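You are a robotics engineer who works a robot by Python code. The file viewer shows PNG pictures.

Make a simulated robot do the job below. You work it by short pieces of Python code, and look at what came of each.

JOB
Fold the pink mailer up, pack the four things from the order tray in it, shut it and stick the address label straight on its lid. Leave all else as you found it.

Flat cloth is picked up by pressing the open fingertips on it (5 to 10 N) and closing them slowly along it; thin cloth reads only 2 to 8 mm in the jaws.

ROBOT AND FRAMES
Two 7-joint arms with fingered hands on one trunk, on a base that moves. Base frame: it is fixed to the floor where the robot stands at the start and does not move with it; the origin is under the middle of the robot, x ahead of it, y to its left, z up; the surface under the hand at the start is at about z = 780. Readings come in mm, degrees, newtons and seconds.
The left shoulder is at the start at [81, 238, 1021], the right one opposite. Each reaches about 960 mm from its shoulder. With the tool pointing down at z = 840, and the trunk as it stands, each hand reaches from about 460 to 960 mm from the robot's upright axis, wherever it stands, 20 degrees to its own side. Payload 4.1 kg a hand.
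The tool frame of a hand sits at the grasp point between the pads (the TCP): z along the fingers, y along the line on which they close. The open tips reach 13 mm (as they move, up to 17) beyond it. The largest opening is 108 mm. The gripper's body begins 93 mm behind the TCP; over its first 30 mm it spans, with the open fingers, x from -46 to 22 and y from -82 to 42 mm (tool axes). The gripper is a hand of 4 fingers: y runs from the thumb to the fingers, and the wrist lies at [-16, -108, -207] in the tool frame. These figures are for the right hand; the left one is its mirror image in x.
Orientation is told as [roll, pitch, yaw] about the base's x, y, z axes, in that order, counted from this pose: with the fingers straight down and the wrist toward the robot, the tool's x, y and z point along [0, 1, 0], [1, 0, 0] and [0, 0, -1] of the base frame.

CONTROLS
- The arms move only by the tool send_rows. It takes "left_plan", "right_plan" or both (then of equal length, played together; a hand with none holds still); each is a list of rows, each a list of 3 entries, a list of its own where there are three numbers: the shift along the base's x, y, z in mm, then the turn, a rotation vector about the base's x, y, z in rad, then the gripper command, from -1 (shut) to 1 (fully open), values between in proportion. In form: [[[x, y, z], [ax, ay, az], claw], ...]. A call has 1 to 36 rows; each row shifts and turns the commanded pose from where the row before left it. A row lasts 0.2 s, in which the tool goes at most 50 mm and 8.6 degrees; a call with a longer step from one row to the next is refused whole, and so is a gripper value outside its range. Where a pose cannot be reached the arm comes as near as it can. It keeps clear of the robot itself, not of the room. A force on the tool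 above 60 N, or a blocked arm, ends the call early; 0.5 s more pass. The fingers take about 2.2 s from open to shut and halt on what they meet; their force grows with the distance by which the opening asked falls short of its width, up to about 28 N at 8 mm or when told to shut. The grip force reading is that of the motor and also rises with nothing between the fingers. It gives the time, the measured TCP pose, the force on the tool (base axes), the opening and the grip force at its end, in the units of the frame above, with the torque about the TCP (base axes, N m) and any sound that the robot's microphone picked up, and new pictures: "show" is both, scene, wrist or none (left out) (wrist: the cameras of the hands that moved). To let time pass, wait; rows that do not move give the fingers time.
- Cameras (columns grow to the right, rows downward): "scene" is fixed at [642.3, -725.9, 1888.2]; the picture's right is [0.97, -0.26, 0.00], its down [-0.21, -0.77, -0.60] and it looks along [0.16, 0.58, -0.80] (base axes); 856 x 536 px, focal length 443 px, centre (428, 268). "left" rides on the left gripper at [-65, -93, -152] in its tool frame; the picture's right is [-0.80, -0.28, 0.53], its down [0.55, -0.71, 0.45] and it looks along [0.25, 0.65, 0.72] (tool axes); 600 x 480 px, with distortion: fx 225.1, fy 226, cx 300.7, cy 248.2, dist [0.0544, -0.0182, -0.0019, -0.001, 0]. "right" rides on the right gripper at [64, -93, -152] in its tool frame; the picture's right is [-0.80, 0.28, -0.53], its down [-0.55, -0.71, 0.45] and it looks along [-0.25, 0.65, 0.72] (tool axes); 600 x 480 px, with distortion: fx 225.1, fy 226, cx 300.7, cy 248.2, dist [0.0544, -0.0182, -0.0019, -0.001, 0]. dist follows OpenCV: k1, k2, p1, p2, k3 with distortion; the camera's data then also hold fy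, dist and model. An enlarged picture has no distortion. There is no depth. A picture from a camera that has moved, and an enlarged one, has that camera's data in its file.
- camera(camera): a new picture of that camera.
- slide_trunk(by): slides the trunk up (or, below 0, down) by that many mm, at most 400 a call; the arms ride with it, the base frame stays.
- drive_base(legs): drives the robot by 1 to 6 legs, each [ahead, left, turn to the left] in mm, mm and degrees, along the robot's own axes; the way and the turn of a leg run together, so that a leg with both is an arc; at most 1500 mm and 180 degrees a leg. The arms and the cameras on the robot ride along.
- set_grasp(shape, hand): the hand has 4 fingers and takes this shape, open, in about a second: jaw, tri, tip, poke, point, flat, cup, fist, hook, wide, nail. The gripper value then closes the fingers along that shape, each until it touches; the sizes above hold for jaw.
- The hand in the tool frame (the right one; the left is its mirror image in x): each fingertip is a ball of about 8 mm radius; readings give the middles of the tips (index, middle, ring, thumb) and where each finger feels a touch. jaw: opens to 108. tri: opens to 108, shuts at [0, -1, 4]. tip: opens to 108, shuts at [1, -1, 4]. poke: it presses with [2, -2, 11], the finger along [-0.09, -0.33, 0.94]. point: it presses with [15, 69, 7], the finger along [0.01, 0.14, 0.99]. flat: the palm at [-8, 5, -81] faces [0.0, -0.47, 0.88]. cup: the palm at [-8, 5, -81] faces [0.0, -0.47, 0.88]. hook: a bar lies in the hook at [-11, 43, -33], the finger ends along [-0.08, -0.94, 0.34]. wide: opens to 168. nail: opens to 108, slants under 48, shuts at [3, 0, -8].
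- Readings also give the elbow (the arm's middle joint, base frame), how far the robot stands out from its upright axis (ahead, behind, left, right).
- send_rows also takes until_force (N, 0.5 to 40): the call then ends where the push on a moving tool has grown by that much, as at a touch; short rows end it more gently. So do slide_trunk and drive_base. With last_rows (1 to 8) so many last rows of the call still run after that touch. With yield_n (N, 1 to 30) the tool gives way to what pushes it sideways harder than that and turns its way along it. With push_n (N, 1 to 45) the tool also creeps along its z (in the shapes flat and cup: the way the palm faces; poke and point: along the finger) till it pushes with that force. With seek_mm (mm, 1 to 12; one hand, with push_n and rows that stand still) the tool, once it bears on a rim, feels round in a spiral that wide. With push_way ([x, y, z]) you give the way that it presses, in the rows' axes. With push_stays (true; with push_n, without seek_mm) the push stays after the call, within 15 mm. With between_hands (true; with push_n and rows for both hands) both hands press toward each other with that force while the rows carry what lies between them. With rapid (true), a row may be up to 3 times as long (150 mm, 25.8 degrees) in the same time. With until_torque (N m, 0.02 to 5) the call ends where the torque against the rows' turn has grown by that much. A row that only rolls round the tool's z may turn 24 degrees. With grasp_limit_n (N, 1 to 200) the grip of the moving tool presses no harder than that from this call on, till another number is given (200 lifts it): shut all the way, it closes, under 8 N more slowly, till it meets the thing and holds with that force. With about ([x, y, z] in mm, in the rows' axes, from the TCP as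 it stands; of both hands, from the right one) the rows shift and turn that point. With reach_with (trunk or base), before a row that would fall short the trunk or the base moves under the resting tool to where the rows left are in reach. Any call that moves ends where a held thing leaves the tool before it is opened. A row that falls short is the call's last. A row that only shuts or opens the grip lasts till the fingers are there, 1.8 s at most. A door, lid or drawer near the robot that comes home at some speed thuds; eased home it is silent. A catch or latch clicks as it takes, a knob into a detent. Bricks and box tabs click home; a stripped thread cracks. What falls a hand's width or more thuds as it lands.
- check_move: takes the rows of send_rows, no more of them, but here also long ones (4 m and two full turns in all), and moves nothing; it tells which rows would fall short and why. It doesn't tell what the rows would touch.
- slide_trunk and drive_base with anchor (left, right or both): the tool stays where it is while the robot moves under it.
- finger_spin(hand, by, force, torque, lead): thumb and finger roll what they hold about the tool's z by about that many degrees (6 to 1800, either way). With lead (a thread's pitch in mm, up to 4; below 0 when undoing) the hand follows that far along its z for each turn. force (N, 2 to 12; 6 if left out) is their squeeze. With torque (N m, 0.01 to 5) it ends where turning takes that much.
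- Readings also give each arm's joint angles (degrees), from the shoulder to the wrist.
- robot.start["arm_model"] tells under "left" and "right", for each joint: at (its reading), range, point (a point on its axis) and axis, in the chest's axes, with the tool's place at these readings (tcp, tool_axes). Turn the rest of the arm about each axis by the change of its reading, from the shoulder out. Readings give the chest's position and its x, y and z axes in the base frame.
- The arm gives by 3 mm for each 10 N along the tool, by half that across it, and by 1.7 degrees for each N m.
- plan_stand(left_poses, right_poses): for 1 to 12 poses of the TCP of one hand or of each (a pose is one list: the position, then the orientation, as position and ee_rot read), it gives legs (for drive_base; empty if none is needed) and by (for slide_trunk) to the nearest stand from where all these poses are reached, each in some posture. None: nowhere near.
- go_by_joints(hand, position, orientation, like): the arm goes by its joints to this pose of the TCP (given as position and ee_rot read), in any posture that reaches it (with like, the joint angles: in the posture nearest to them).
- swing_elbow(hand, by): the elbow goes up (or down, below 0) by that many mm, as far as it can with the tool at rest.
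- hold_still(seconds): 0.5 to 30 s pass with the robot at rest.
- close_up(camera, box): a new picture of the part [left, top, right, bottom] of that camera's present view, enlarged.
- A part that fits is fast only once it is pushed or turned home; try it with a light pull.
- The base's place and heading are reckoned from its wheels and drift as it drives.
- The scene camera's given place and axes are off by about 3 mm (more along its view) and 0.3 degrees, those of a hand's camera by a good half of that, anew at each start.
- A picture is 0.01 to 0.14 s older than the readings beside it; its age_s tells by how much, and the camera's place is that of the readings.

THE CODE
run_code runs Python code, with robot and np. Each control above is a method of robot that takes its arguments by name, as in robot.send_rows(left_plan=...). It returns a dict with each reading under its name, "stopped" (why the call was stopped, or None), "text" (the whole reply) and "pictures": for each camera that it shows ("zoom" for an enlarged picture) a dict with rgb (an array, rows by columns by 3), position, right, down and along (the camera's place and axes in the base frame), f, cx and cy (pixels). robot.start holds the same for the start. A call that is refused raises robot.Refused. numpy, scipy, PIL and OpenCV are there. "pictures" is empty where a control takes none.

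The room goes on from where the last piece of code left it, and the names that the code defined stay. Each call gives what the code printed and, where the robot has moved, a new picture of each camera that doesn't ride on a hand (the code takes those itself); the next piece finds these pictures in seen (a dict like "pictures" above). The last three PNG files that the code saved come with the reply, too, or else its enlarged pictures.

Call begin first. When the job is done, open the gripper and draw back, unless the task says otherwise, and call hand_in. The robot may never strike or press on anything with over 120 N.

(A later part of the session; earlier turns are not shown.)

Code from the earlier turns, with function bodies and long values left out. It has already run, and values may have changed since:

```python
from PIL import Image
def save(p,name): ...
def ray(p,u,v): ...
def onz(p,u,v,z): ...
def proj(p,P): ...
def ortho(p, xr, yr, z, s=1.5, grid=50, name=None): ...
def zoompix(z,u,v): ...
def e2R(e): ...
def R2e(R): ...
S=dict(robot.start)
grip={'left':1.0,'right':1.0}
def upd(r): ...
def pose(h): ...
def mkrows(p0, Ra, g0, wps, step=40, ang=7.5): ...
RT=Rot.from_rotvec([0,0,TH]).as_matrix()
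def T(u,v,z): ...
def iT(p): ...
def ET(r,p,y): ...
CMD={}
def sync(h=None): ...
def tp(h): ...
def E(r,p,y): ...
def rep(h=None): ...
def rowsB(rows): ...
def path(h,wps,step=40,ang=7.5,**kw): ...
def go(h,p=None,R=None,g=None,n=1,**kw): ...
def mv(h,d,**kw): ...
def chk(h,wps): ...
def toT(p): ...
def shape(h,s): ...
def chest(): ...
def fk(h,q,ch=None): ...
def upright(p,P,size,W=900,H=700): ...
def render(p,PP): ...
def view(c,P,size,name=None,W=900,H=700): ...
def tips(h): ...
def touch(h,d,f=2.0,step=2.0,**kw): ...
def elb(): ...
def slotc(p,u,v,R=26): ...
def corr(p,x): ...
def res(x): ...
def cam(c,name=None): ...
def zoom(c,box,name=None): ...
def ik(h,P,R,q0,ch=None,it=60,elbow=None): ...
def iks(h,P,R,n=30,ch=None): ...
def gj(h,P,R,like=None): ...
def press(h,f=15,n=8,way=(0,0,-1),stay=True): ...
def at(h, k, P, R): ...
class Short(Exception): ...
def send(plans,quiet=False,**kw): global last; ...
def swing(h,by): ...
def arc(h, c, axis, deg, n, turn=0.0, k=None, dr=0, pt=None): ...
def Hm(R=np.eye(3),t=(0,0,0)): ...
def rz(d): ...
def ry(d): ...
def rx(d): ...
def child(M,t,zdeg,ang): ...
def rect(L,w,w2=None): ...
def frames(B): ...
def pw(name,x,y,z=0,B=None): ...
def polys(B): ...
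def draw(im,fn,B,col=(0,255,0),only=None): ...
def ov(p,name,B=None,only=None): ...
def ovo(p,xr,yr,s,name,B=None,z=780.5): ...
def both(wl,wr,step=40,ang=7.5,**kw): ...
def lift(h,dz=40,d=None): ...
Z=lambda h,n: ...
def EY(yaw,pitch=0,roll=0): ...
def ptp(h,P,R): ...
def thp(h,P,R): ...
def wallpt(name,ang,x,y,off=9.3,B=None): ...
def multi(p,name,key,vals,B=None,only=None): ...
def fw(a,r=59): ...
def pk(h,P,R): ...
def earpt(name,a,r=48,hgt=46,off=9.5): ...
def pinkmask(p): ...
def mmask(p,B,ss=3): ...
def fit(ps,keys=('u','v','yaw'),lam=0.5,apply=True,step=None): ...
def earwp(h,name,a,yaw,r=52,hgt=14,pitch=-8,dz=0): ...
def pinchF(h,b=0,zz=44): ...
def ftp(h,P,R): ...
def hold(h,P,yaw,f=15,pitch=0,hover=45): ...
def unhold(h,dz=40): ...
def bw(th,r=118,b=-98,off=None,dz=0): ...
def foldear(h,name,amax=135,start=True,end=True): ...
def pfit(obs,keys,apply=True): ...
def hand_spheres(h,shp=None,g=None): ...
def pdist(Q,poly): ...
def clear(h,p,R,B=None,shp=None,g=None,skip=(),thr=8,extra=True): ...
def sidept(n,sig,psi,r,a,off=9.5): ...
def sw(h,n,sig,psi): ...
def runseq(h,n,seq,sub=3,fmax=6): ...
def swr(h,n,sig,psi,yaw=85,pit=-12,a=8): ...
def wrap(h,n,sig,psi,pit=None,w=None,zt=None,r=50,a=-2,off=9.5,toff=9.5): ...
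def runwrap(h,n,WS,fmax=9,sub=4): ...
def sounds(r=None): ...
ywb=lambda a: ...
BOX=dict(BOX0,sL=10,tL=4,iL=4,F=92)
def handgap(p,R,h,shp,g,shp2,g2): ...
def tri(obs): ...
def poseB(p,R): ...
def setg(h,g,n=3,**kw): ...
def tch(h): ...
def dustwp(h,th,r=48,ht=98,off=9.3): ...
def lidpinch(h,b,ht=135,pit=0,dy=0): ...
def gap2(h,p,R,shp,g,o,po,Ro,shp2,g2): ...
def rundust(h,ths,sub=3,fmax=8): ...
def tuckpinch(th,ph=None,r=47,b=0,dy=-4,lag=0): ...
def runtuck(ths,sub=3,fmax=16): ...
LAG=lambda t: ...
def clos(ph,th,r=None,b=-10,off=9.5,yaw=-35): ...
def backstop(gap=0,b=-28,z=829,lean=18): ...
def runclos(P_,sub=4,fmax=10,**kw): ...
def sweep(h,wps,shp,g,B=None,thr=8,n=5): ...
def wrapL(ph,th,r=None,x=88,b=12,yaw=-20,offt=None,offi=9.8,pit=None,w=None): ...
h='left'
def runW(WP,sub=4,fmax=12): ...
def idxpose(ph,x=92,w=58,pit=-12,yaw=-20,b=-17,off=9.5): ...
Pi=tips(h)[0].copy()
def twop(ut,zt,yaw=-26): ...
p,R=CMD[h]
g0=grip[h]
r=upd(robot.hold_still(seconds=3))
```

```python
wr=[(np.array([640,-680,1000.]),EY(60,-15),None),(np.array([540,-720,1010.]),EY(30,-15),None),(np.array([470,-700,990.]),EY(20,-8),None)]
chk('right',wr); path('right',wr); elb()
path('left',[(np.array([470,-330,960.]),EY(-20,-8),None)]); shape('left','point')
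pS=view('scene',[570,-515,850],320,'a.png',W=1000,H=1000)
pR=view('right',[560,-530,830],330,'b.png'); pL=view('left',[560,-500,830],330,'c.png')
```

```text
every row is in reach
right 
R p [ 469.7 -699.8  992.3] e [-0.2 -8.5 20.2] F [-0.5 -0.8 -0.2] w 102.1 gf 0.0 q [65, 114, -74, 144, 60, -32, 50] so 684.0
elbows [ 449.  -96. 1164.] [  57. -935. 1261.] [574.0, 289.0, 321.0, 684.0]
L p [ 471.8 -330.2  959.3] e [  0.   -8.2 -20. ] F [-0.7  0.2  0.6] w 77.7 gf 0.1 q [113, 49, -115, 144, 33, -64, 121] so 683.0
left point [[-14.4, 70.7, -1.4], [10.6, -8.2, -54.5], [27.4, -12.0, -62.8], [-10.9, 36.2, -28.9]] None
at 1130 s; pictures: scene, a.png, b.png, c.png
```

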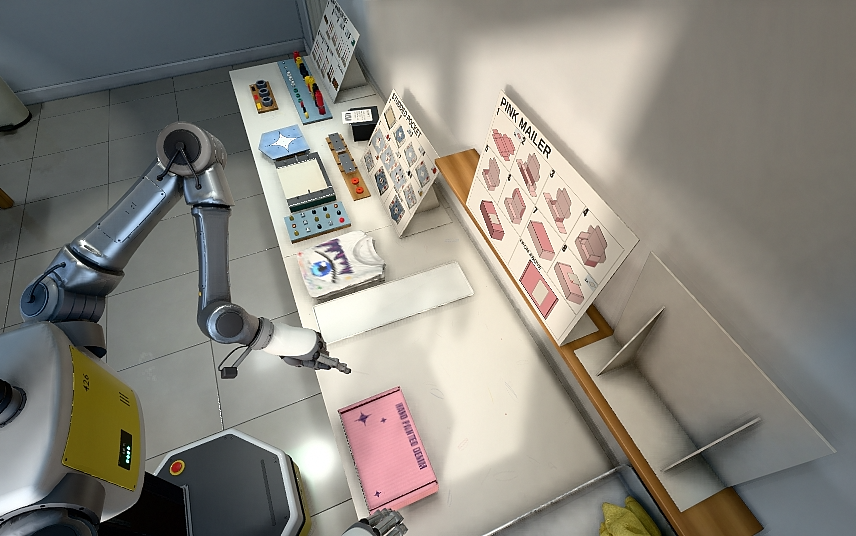

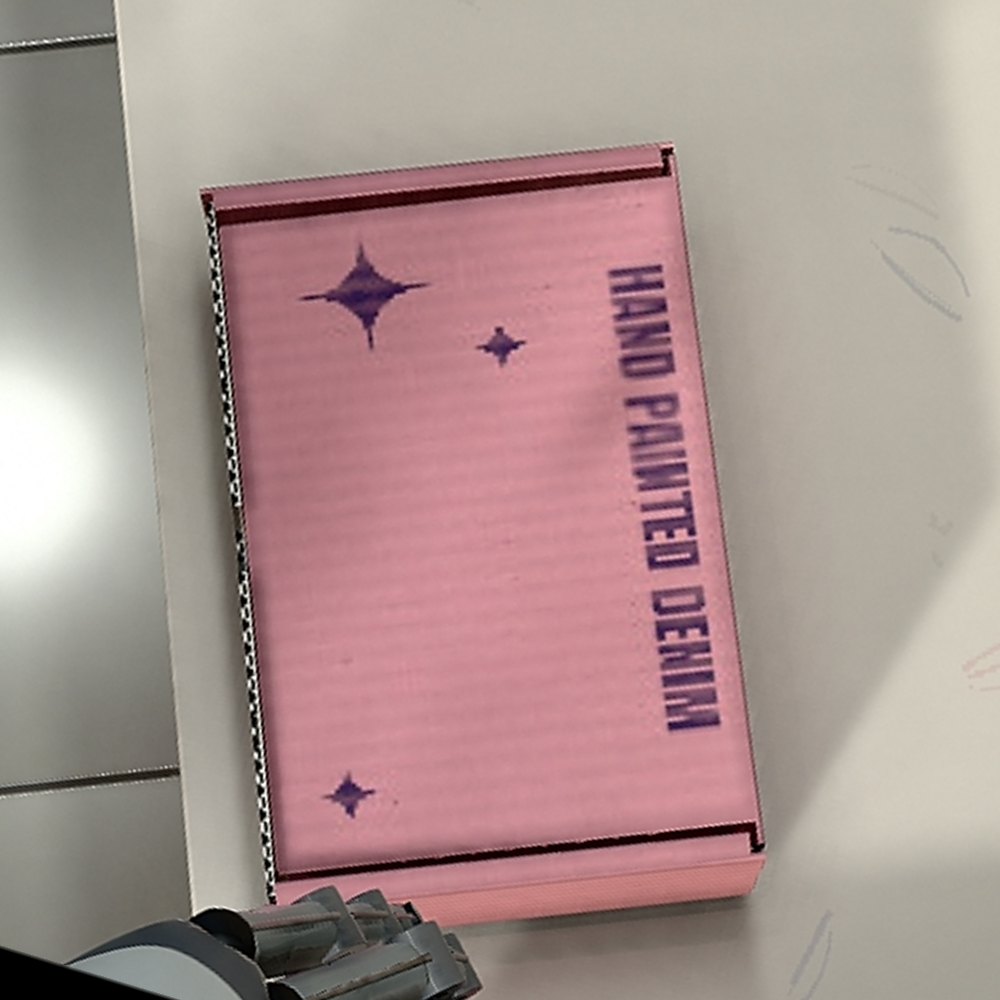

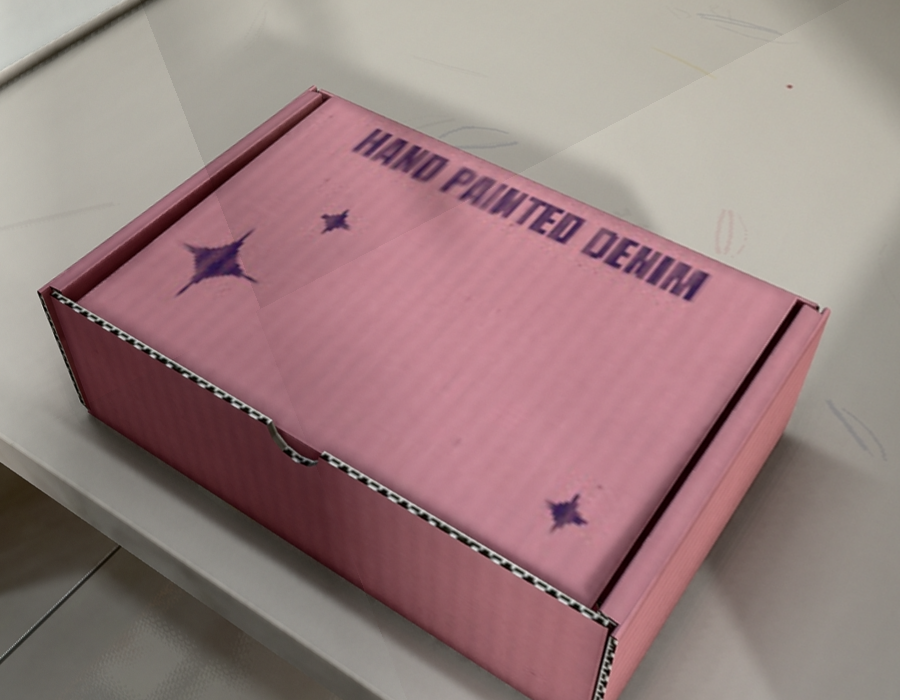

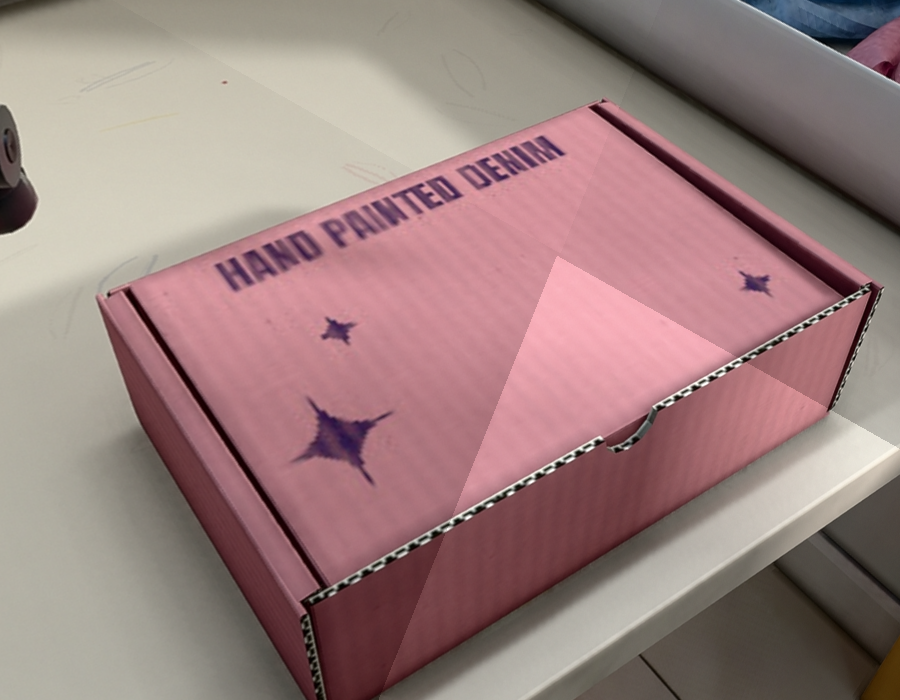

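```python
BOX.update(lid=92,tuck=88,F=92)
oS=[(pS,'sL',70,77,203,191),(pS,'sL',70,-77,671,146),(pS,'sR',70,77,764,852)]
oR=[(pR,'sL',70,77,40,292),(pR,'sL',70,-77,313,88),(pR,'sR',70,77,829,311),(pR,'sR',70,-77,617,637)]
oL=[(pL,'sL',70,-77,98,298),(pL,'sL',70,77,305,614),(pL,'sR',70,-77,882,289),(pL,'sR',70,77,606,101)]
K=['u','v','yaw']
for o in (oS,oR,oL): pfit(o,K,apply=False)
pfit(oS+oR+oL,K)
def presswall(h,a,b,yaw):
    P=pw('floor',a,b,0); P[2]=858; R=EY(yaw,-5)
    path(h,[(ptp(h,P+[0,0,45],R),R,None),(ptp(h,P+[0,0,12],R),R,None,2)],quiet=True)
    touch(h,[0,0,-18],2,step=1.5,quiet=True); print('touch',tips(h)[0].round(1),tch(h))
    press(h,12,n=6,stay=False); print('press',tips(h)[0].round(1)); sounds()
    mv(h,[0,0,16],step=6,quiet=True); sync(h); mv(h,[0,0,45],quiet=True)
presswall('left',0,113,-30)
shape('right','point'); path('left',[(np.array([470,-300,960.]),EY(-20,-8),None)],quiet=True)
presswall('right',0,-113,20)
```

```text
{'u': 561.8, 'v': -518.3, 'yaw': -0.3} res mm [ 0.8  1.   0.1  0.6 -0.8 -1.5]
{'u': 559.9, 'v': -522.1, 'yaw': 0.1} res mm [-0.1  0.9  0.8 -0.6 -0.2 -1.  -0.4  0.6]
{'u': 558.1, 'v': -517.0, 'yaw': -0.3} res mm [ 0.5 -0.9 -0.2  1.   0.3  0.4 -0.7 -0.9]
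{'u': 560.4, 'v': -519.4, 'yaw': -0.2} res mm [-0.8  2.4 -1.4  1.7 -2.  -0.4 -1.4 -1.3 -0.2 -2.  -2.6 -1.8 -3.5 -1.   2.1 -3.   1.2 -2.  -0.1 -2.2 -0.6 -2.8]
>> ["stopped in row 11 (left hand): the force on the tool changed by as much as was asked; the commanded pose now lies on the row's line, as far along as t"]
touch [ 561.1 -406.2  860.5] ['left_touch: [[-13.7, 66.8, 6.4], -, -, -]']
L p [ 511.3 -361.   845.9] e [ -0.1  -6.2 -30.4] F [-0.2 -2.3  6.5] w 0.0 gf 0.1 q [98, 41, -117, 128, 19, -54, 113] so 683.0
    left_touch: [[-14.2, 69.2, 1.9], -, -, -]
press [ 563.5 -409.7  854.9]
  keys+ [] []
right point [[15.1, 68.9, 0.5], [-9.9, -8.1, -58.0], [-27.0, -10.0, -64.2], [11.8, 37.9, -30.9]] None
>> ["stopped in row 12 (right hand): the force on the tool changed by as much as was asked; the commanded pose now lies on the row's line, as far along as "]
touch [ 562.3 -629.7  860.4] ['right_touch: [[15.8, 67.2, 7.0], -, -, -]']
>> ['heard: click, click']
R p [ 503.1 -668.   848.4] e [ 0.2 -6.7 20.4] F [-2.7 -1.7 11.1] w 103.6 gf 0.1 q [47, 94, -77, 135, 25, -33, 70] so 690.0
    right_touch: [[17.7, 72.6, 4.1], -, -, -]
press [ 561.8 -630.2  856.8]
  keys+ [('heard', 'click, click')] ['heard: click, click']
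!! off by right [ 0.5 -1.4 -6.3]
at 1149 s; pictures: scene
```

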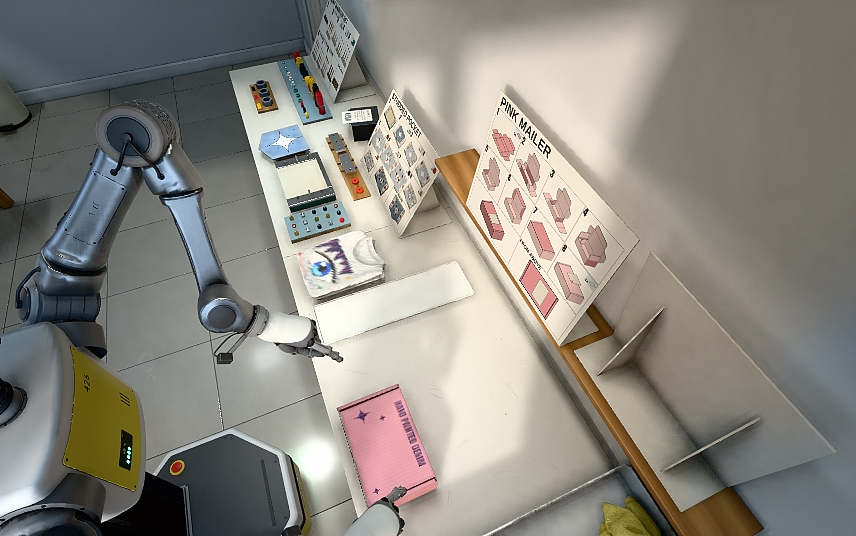

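```python
path('right',[(np.array([470,-700,960.]),EY(20,-8),None)],quiet=True)
pS=view('scene',[570,-515,850],320,'a.png',W=1000,H=1000)
pR=view('right',[560,-530,830],330,'b.png'); pL=view('left',[560,-500,830],330,'c.png')
```

```text
at 1150 s; pictures: scene, a.png, b.png, c.png
```

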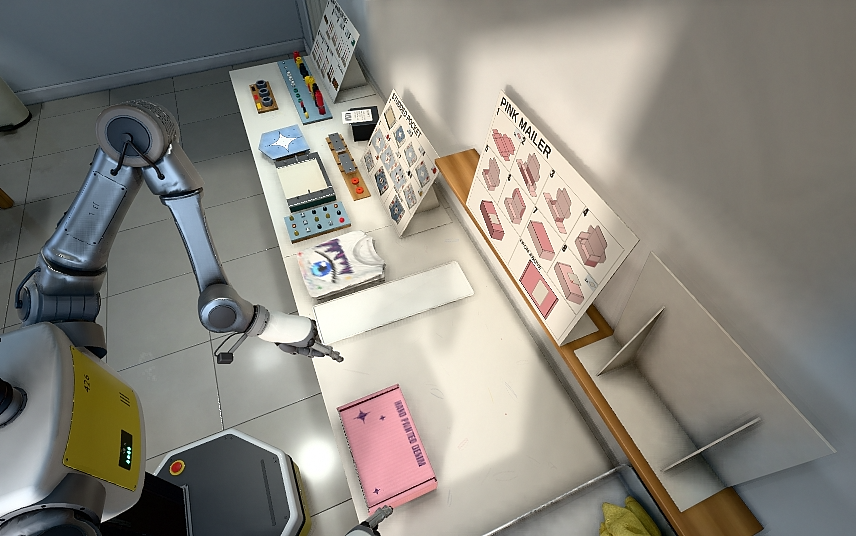

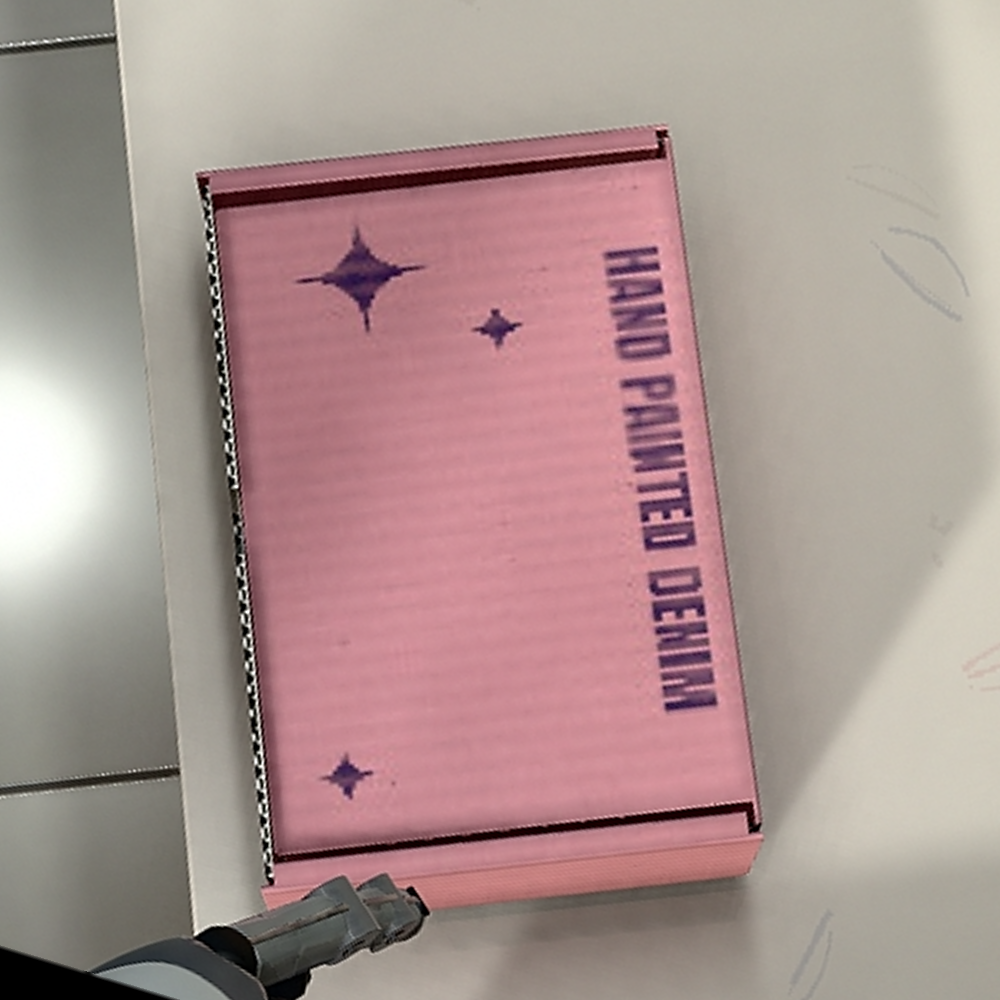

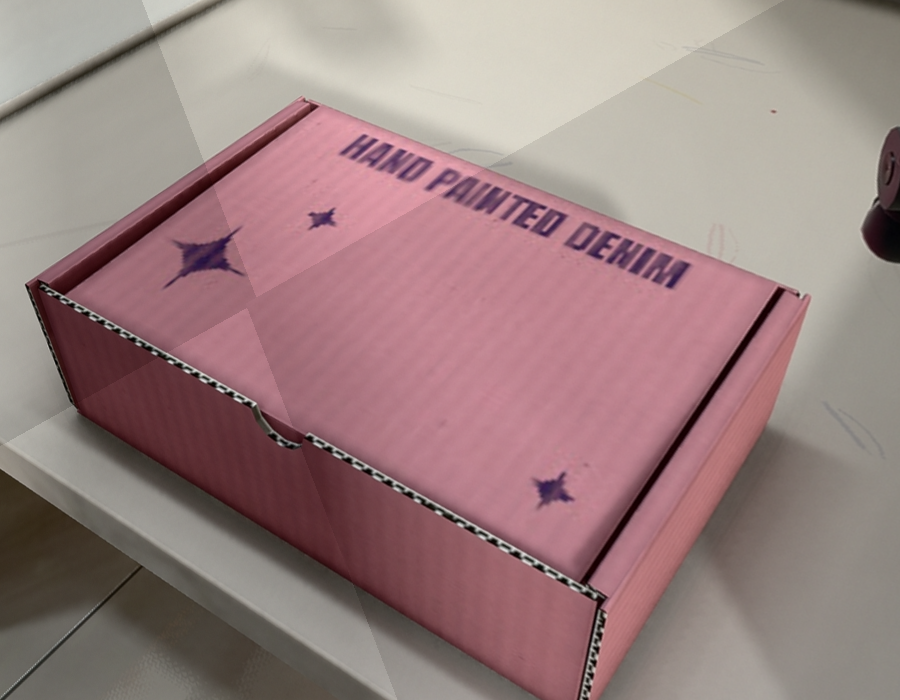

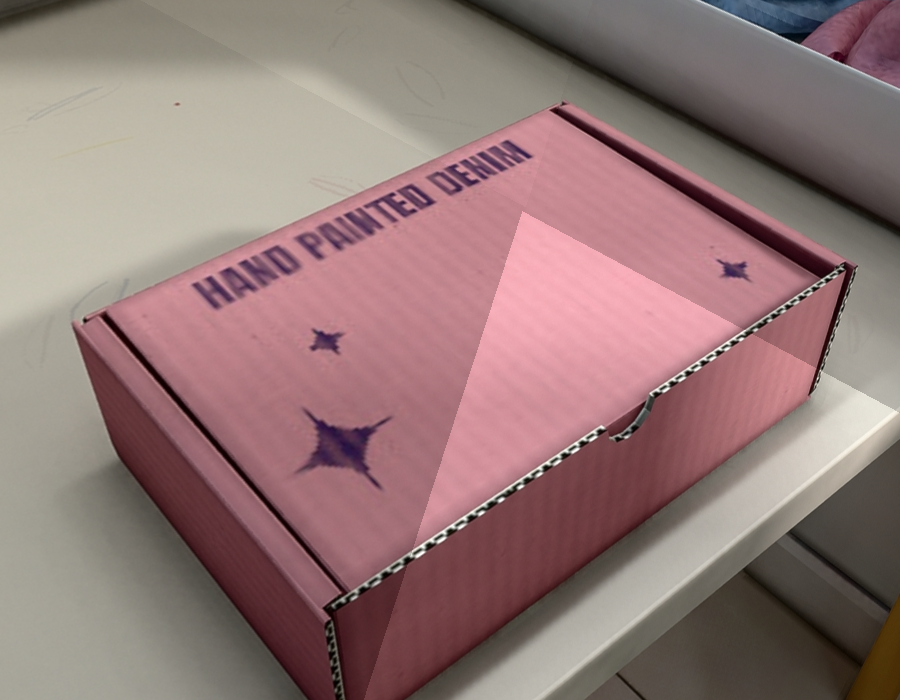

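```python
oR=[(pR,'sL',70,77,26,283),(pR,'sL',70,-77,302,97),(pR,'sR',70,77,810,297),(pR,'sR',70,-77,607,613)]
oL=[(pL,'sL',70,-77,73,324),(pL,'sL',70,77,327,620),(pL,'sR',70,-77,856,267),(pL,'sR',70,77,565,102)]
fR=pfit(oR,K,apply=False); fL=pfit(oL,K,apply=False)
def feel(h,f,a,b,yaw,zs):
    B=dict(BOX,**f); P=pw('floor',a,b,0,B); R=EY(yaw,-5)
    P[2]=900; path(h,[(ptp(h,P,R),R,None)],quiet=True); P[2]=870; path(h,[(ptp(h,P,R),R,None,3)],quiet=True)
    for z in zs:
        P[2]=z; r=path(h,[(ptp(h,P,R),R,None,1),(None,None,None,2)],quiet=True)
        F=RT.T@np.array(r.get(h+'_mean force',S[h+'_contact_force'])); print(z,tips(h)[0].round(1),F.round(1),tch(h),r.get('heard'))
        if F[2]>13: break
    P[2]=870; path(h,[(ptp(h,P,R),R,None,3)],quiet=True); sounds(); P[2]=905; path(h,[(ptp(h,P,R),R,None)],quiet=True)
feel('right',fR,0,-112.5,20,[863,861,859.5,858,856.5,855,853,851])
```

```text
{'u': 560.6, 'v': -515.1, 'yaw': 0.2} res mm [ 0.6  1.6  0.7 -0.1 -0.4 -0.7 -0.9 -0.1]
{'u': 559.0, 'v': -511.3, 'yaw': -0.2} res mm [ 1.1 -0.7  0.2  0.4 -0.6  0.8 -0.7  0.2]
863 [ 559.  -625.7  865.8] [-0.1 -0.2  0.1] [] None
861 [ 558.8 -626.3  864.2] [-0.2  0.  -0.2] [] None
859.5 [ 560.4 -627.2  862.5] [ 0.2 -0.4 -0.2] [] None
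858 [ 560.7 -627.   860.2] [-0.3 -0.2  0. ] [] None
856.5 [ 561.6 -626.5  858.9] [0.3 0.1 0.2] ['right_touch: [[16.2, 66.9, 7.2], -, -, -]'] None
855 [ 561.5 -625.5  859.2] [-0.3 -0.6  1.7] ['right_touch: [[15.1, 68.9, 6.3], -, -, -]'] None
853 [ 561.6 -625.8  859. ] [-0.8 -0.4  3.5] ['right_touch: [[16.2, 67.9, 6.3], -, -, -]'] None
>> ['heard: click, click']
851 [ 561.7 -625.3  859.3] [-0.7 -0.7  6.8] ['right_touch: [[16.0, 69.3, 5.6], -, -, -]'] click, click
  keys+ [] []
at 1160 s; pictures: scene
```

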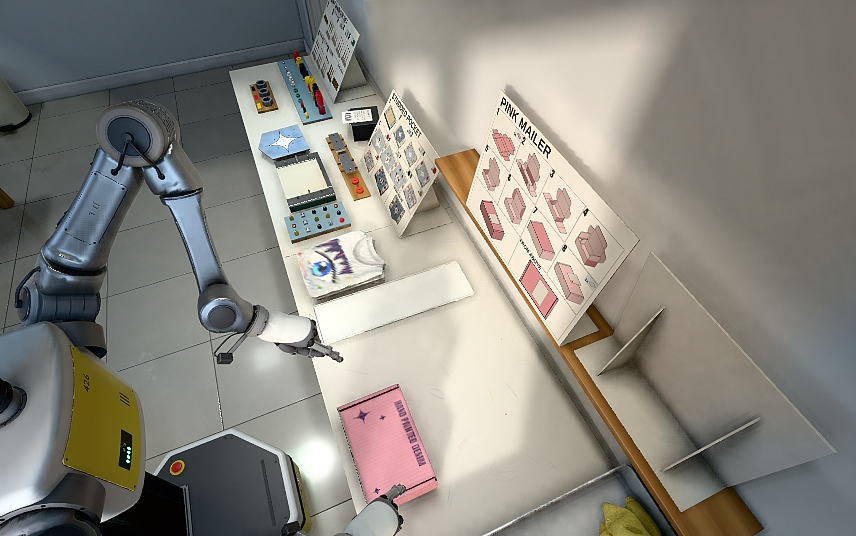

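```python
wl=[(np.array([430,-400,900.]),EY(-30,-30),None),(np.array([405,-470,835.]),EY(-34,-42),None)]
sweep('left',wl,'point',None); r=chk('left',wl)
if 'every' in r['text']: path('left',wl)
B=dict(BOX,**fL); Pc=pw('sR',70,-73,4,B); print(Pc)
v0=view('left',Pc,60,'a.png')
B=dict(BOX,**fR); P=pw('floor',-20,-112.5,0,B); R=EY(20,-5); P[2]=868
path('right',[(ptp('right',P+[0,0,30],R),R,None),(ptp('right',P,R),R,None,3)],quiet=True)
touch('right',[0,0,-14],2,step=1.5,quiet=True); press('right',15,n=6); sounds(); print(tips('right')[0].round(1))
v1=view('left',Pc,60,'b.png')
```

```text
every row is in reach
left 
L p [ 404.1 -469.4  835.9] e [ -0.1 -42.3 -33.8] F [ 0.2 -0.6  0.3] w 0.0 gf 0.0 q [96, 8, -134, 129, -15, -105, 144] so 688.0
[ 485.61 -624.04  851.  ]
>> ["stopped in row 10 (right hand): the force on the tool changed by as much as was asked; the commanded pose now lies on the row's line, as far along as "]
>> ['heard: click, click']
R p [ 482.8 -662.2  847.9] e [ 0.  -6.9 20.3] F [-3.7 -2.6 14.2] w 0.0 gf 0.2 q [45, 95, -77, 138, 20, -35, 74] so 692.0
    right_touch: [[15.2, 70.9, 3.1], -, -, -]
  keys+ [('heard', 'click, click')] ['heard: click, click']
[ 543.1 -623.   858.2]
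at 1168 s; pictures: scene, a.png, b.png
```

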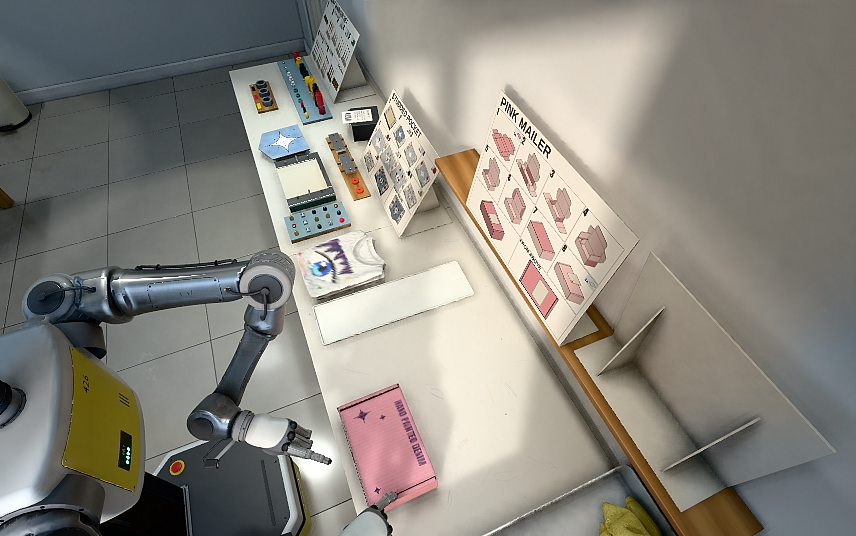

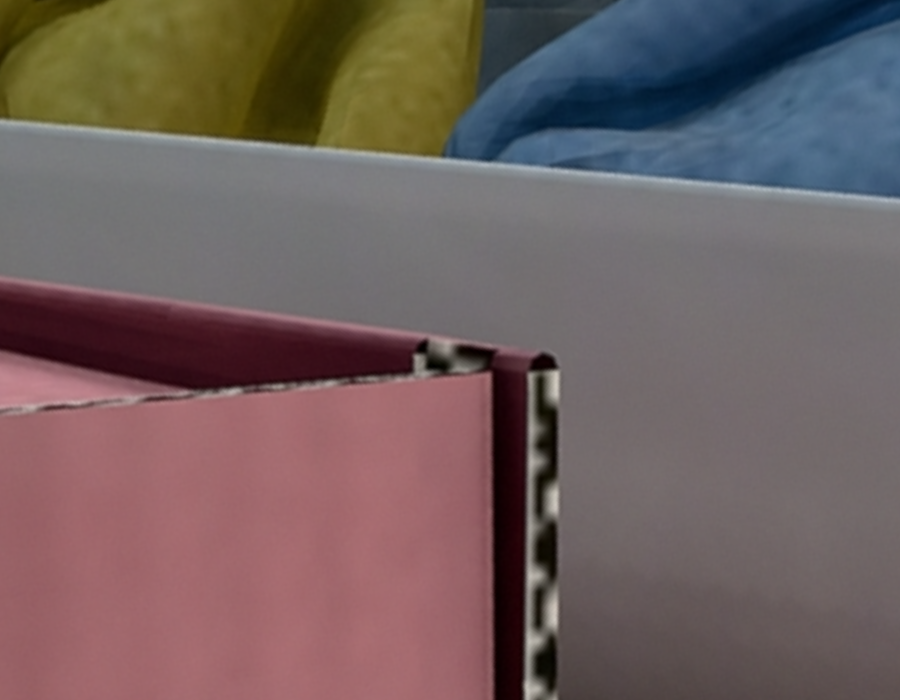

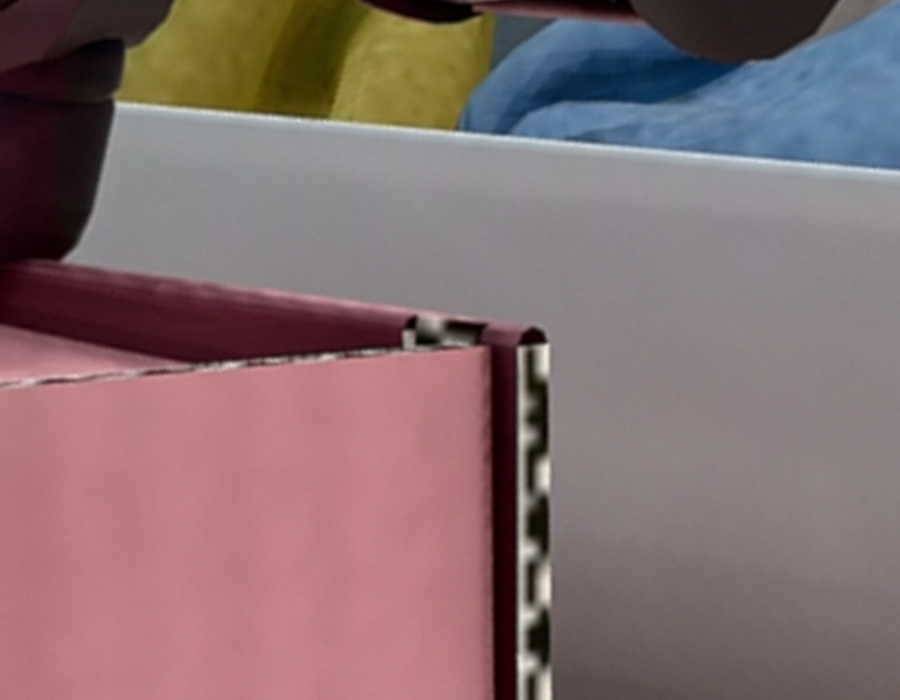

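```python
B=dict(BOX,**fL)
for t in (90,82,75,68):
    Bt=dict(B,tR=t,iR=180-t); o=proj(v1,pw('sR',70,-77,0,Bt)); i=proj(v1,pw('tR',8,-73,0,Bt)); print(t,(i-o).round(1))
r=upd(robot.hold_still(seconds=2)); last=r; sounds()
for dz in (2,2,2,3,6):
    mv('right',[0,0,dz],n=2,quiet=True); print((RT.T@np.array(S['right_contact_force'])).round(1),last.get('heard'))
sync('right'); mv('right',[0,0,40],quiet=True)
v2=view('left',Pc,60,'a.png')
view('left',Pc+[0,0,-35],110,'b.png')
```

```text
90 [-132.5    2.7]
82 [-131.5  -14.1]
75 [-129.2  -28.6]
68 [-125.4  -42.9]
  keys+ [] []
[ 2.  -0.5 12.9] None
[ 3.5 -0.6  9.5] None
[3.1 0.7 8.7] None
[2.4 0.4 4.1] None
!! off by right [-1.1 -2.2 -7.3]
[0.3 0.6 0.2] None
at 1175 s; pictures: scene, a.png, b.png
```

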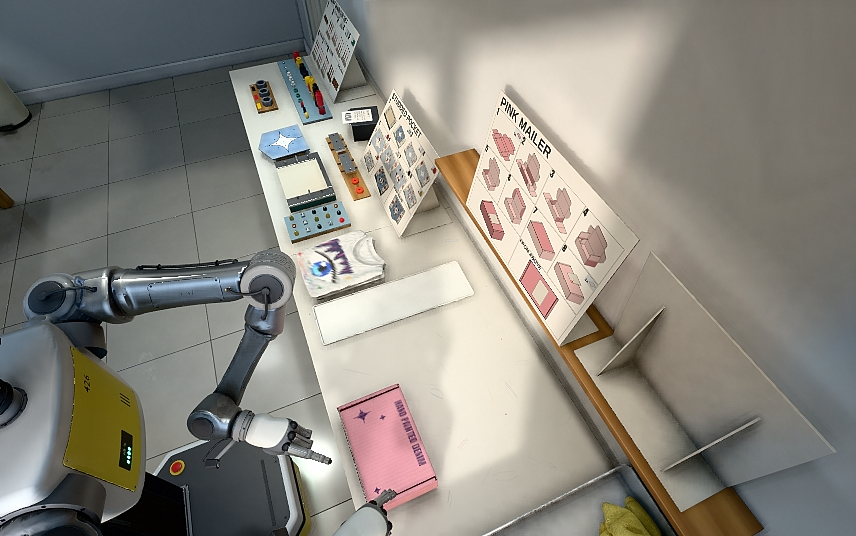

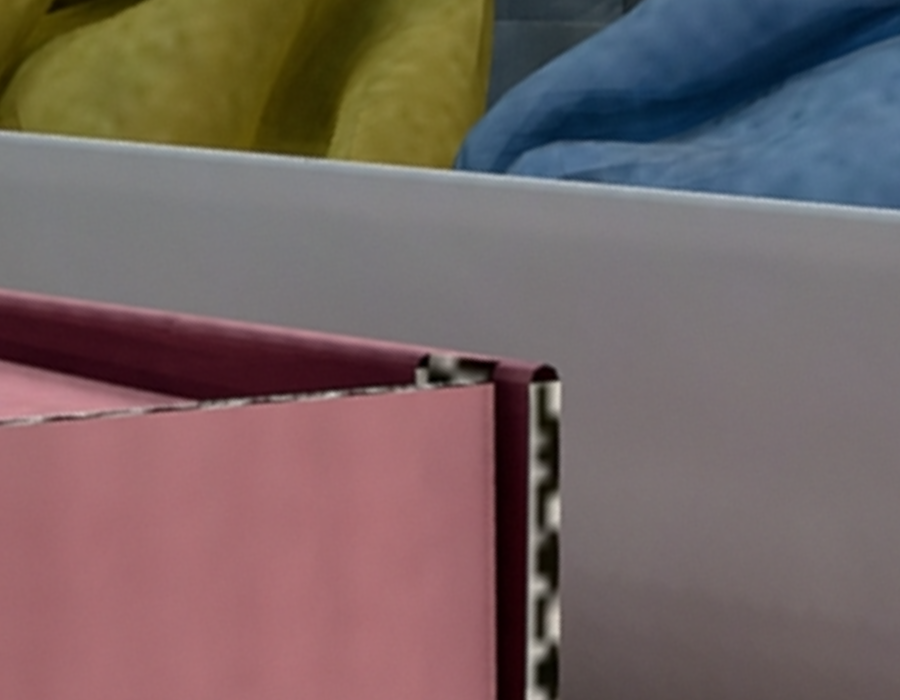

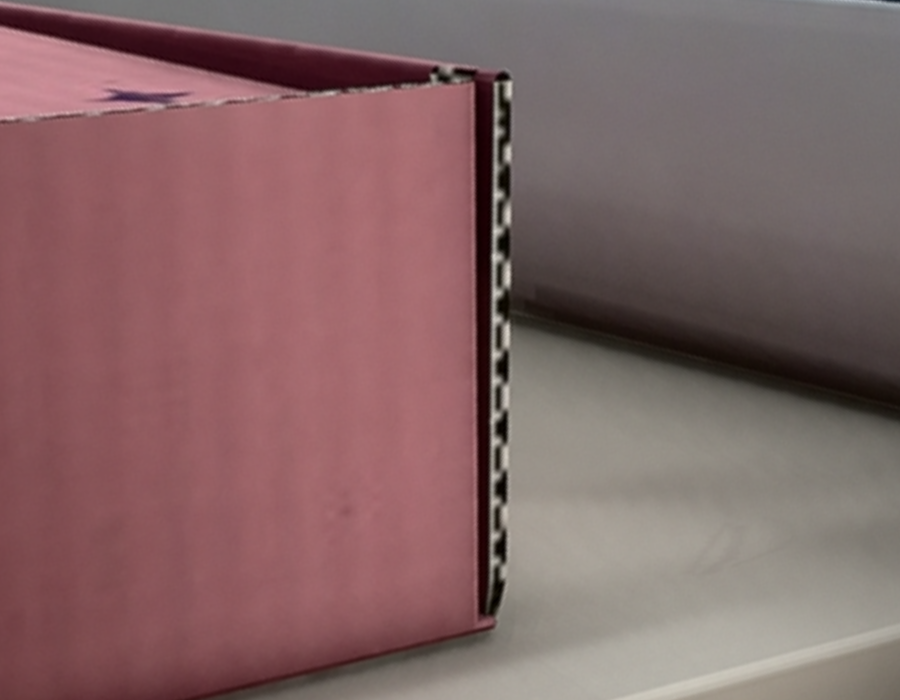

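```python
path('left',[(np.array([430,-400,900.]),EY(-30,-30),None),(np.array([480,-330,930.]),EY(-20,-8),None)],quiet=True)
CAMOFF={'right':np.array([64,-93,-152.]),'left':np.array([-65,-93,-152.])}
def camto(h,C,R,**kw): return go(h,np.array(C,float)-R@CAMOFF[h],R,**kw)
B=dict(BOX,**fR); G=pw('floor',-38,-107.5,69,B); print(G)
Rv=EY(10,8)
camto('right',G+[0,0,175],Rv)
p=cam('right'); print(p['position'])
v=view('right',G+[0,0,-35],110,'a.png',W=1000,H=1000)
g=(255*(v['rgb']/255.)**0.45).astype(np.uint8); Image.fromarray(g).save('b.png')
```

```text
[ 522.98 -622.73  850.  ]
R p [ 605.9 -672.4  860.3] e [-0.   8.2  9.8] F [ 0.6 -0.4 -0.2] w 103.8 gf 0.2 q [68, 79, -79, 117, 63, -53, 54] so 646.0
[ 525.43 -623.19 1025.85]
at 1179 s; pictures: scene, a.png, b.png
```

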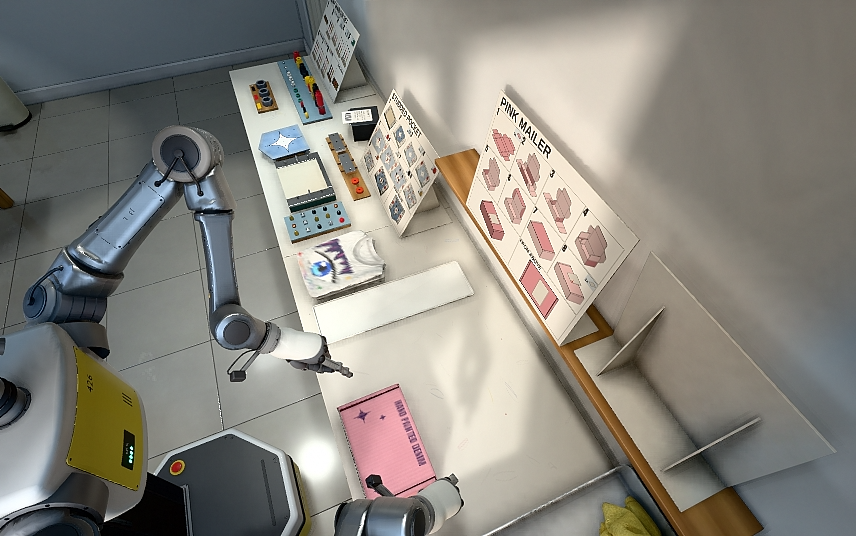

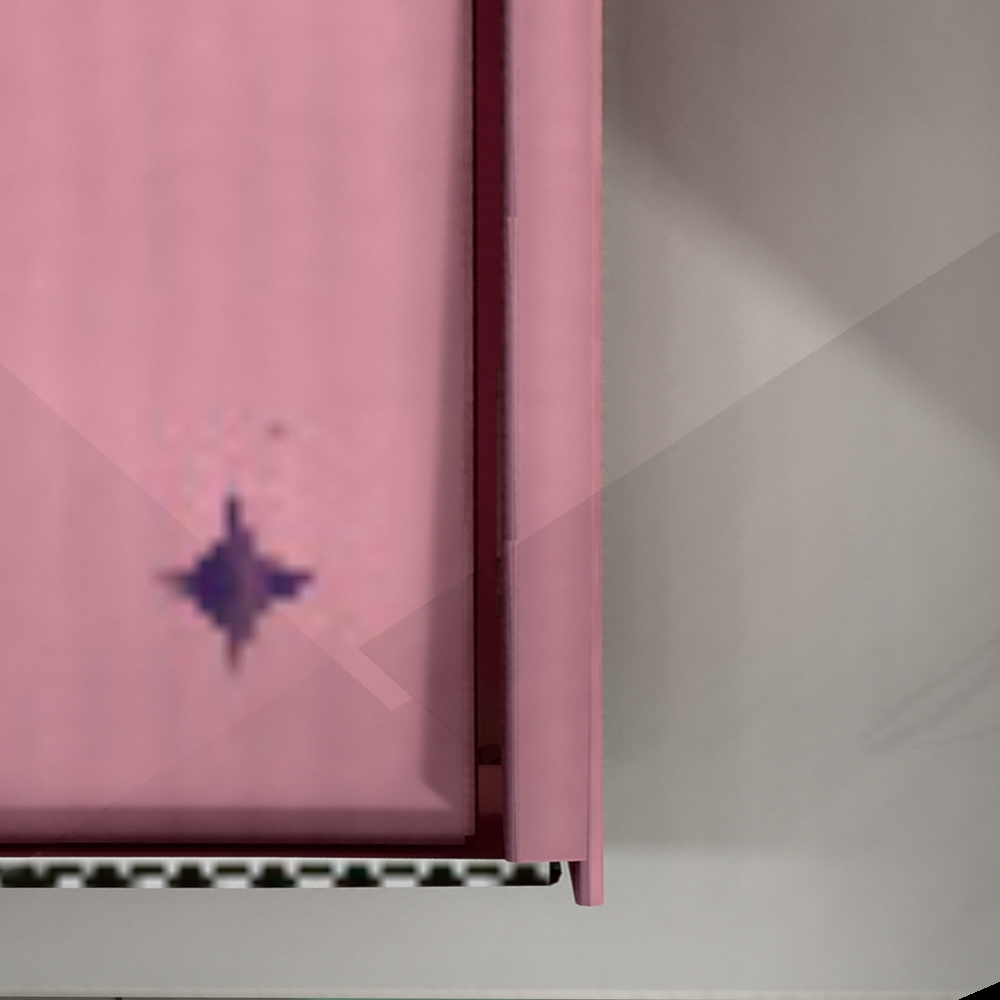

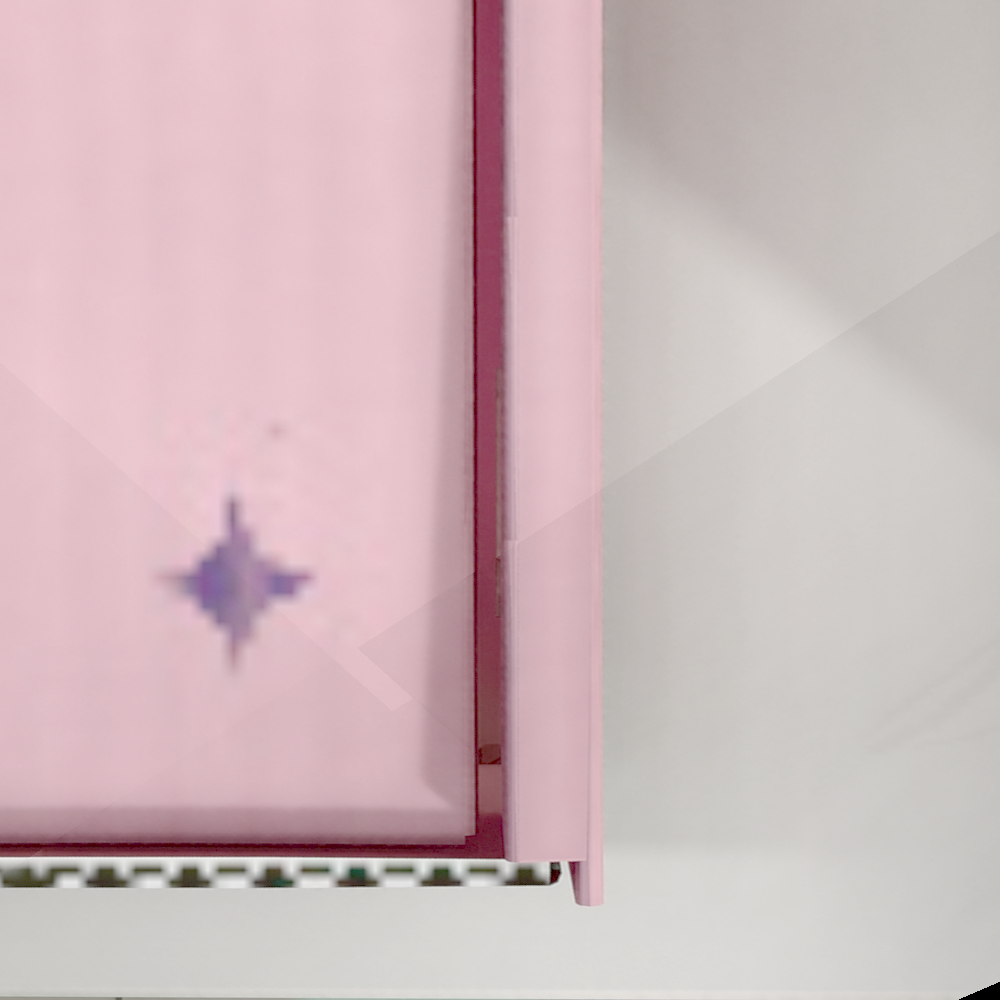

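```python
ims=[]
for dv in (0,5,9,13,18):
    camto('right',G+[0,dv,175],Rv,quiet=True)
    v=view('right',G+[0,0,-35],60,W=700,H=900)
    im=(255*np.clip(v['rgb']/255.*1.6,0,1)**0.55).astype(np.uint8)[:,250:470]; ims.append(im)
Image.fromarray(np.hstack(ims)).save('a.png')
```

```text
at 1181 s; pictures: scene, a.png
```

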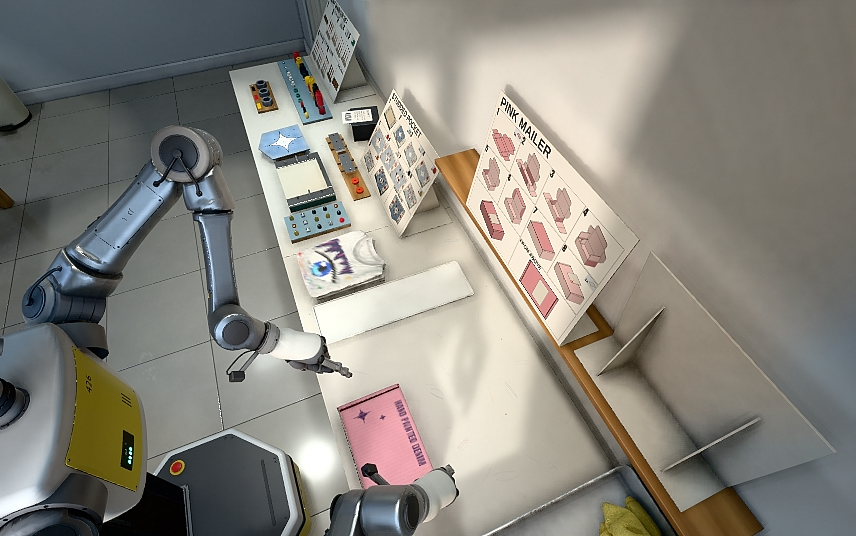

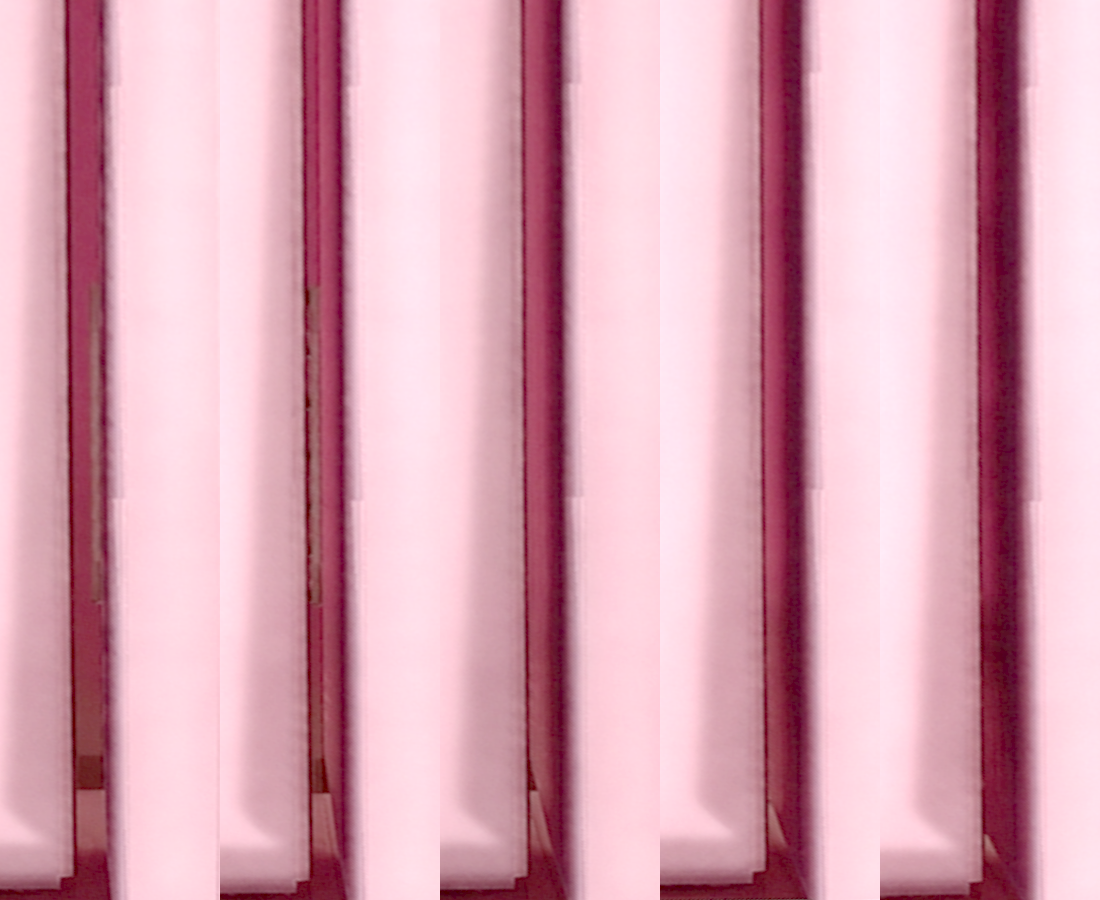

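```python
sync()
print(tp('right'), tp('left'))
import inspect
mv('right',[0,0,60])
rep()
```

```text
(array([ 606.06, -654.01,  860.7 ]), array([[-0.17,  0.98, -0.14],
       [ 0.99,  0.17, -0.03],
       [-0.  , -0.14, -0.99]])) (array([ 477.23, -328.11,  929.7 ]), array([[ 0.34,  0.93,  0.13],
       [ 0.94, -0.34, -0.05],
       [ 0.  ,  0.14, -0.99]]))
R p [ 606.  -653.6  922.3] e [-0.1  8.   9.8] F [ 0.4  0.  -0.1] w 103.8 gf 0.1 q [73, 80, -77, 119, 68, -59, 54] so 640.0
L p [ 476.  -326.8  929.1] e [  0.1  -8.2 -20.1] F [-0.2 -0.4  0.3] w 0.0 gf 0.0 q [118, 44, -127, 142, 24, -59, 132] so 640.0
R p [ 606.  -653.6  922.3] e [-0.1  8.   9.8] F [ 0.4  0.  -0.1] w 103.8 gf 0.1 q [73, 80, -77, 119, 68, -59, 54] so 640.0
at 1182 s; pictures: scene
```

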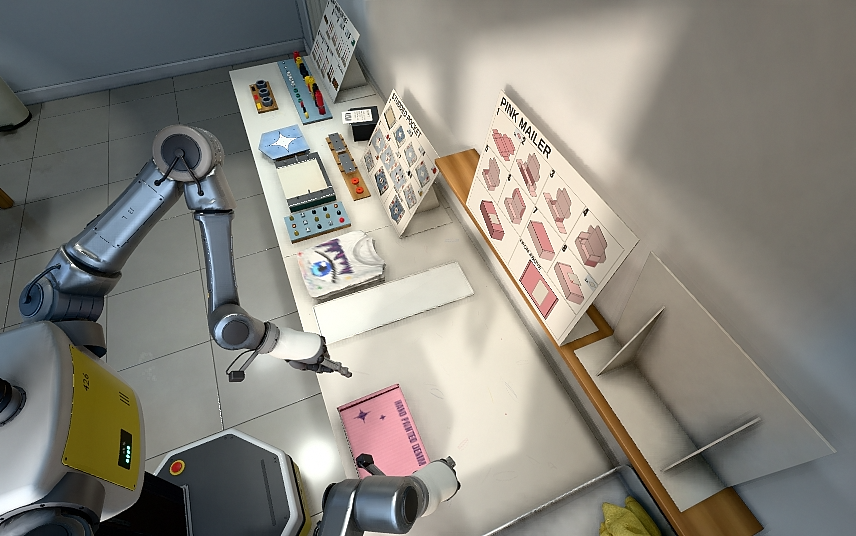

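```python
z=zoom('scene',[325,85,405,155],'disp')
z2=zoom('scene',[490,225,590,335],'poster')
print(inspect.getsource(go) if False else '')
```

```text
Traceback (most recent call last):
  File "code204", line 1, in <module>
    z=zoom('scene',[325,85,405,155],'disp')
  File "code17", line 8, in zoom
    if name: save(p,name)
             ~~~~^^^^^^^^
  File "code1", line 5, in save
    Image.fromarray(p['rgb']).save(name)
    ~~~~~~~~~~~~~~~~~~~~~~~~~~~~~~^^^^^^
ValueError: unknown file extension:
at 1182 s; pictures: 1802_zoom.png
```

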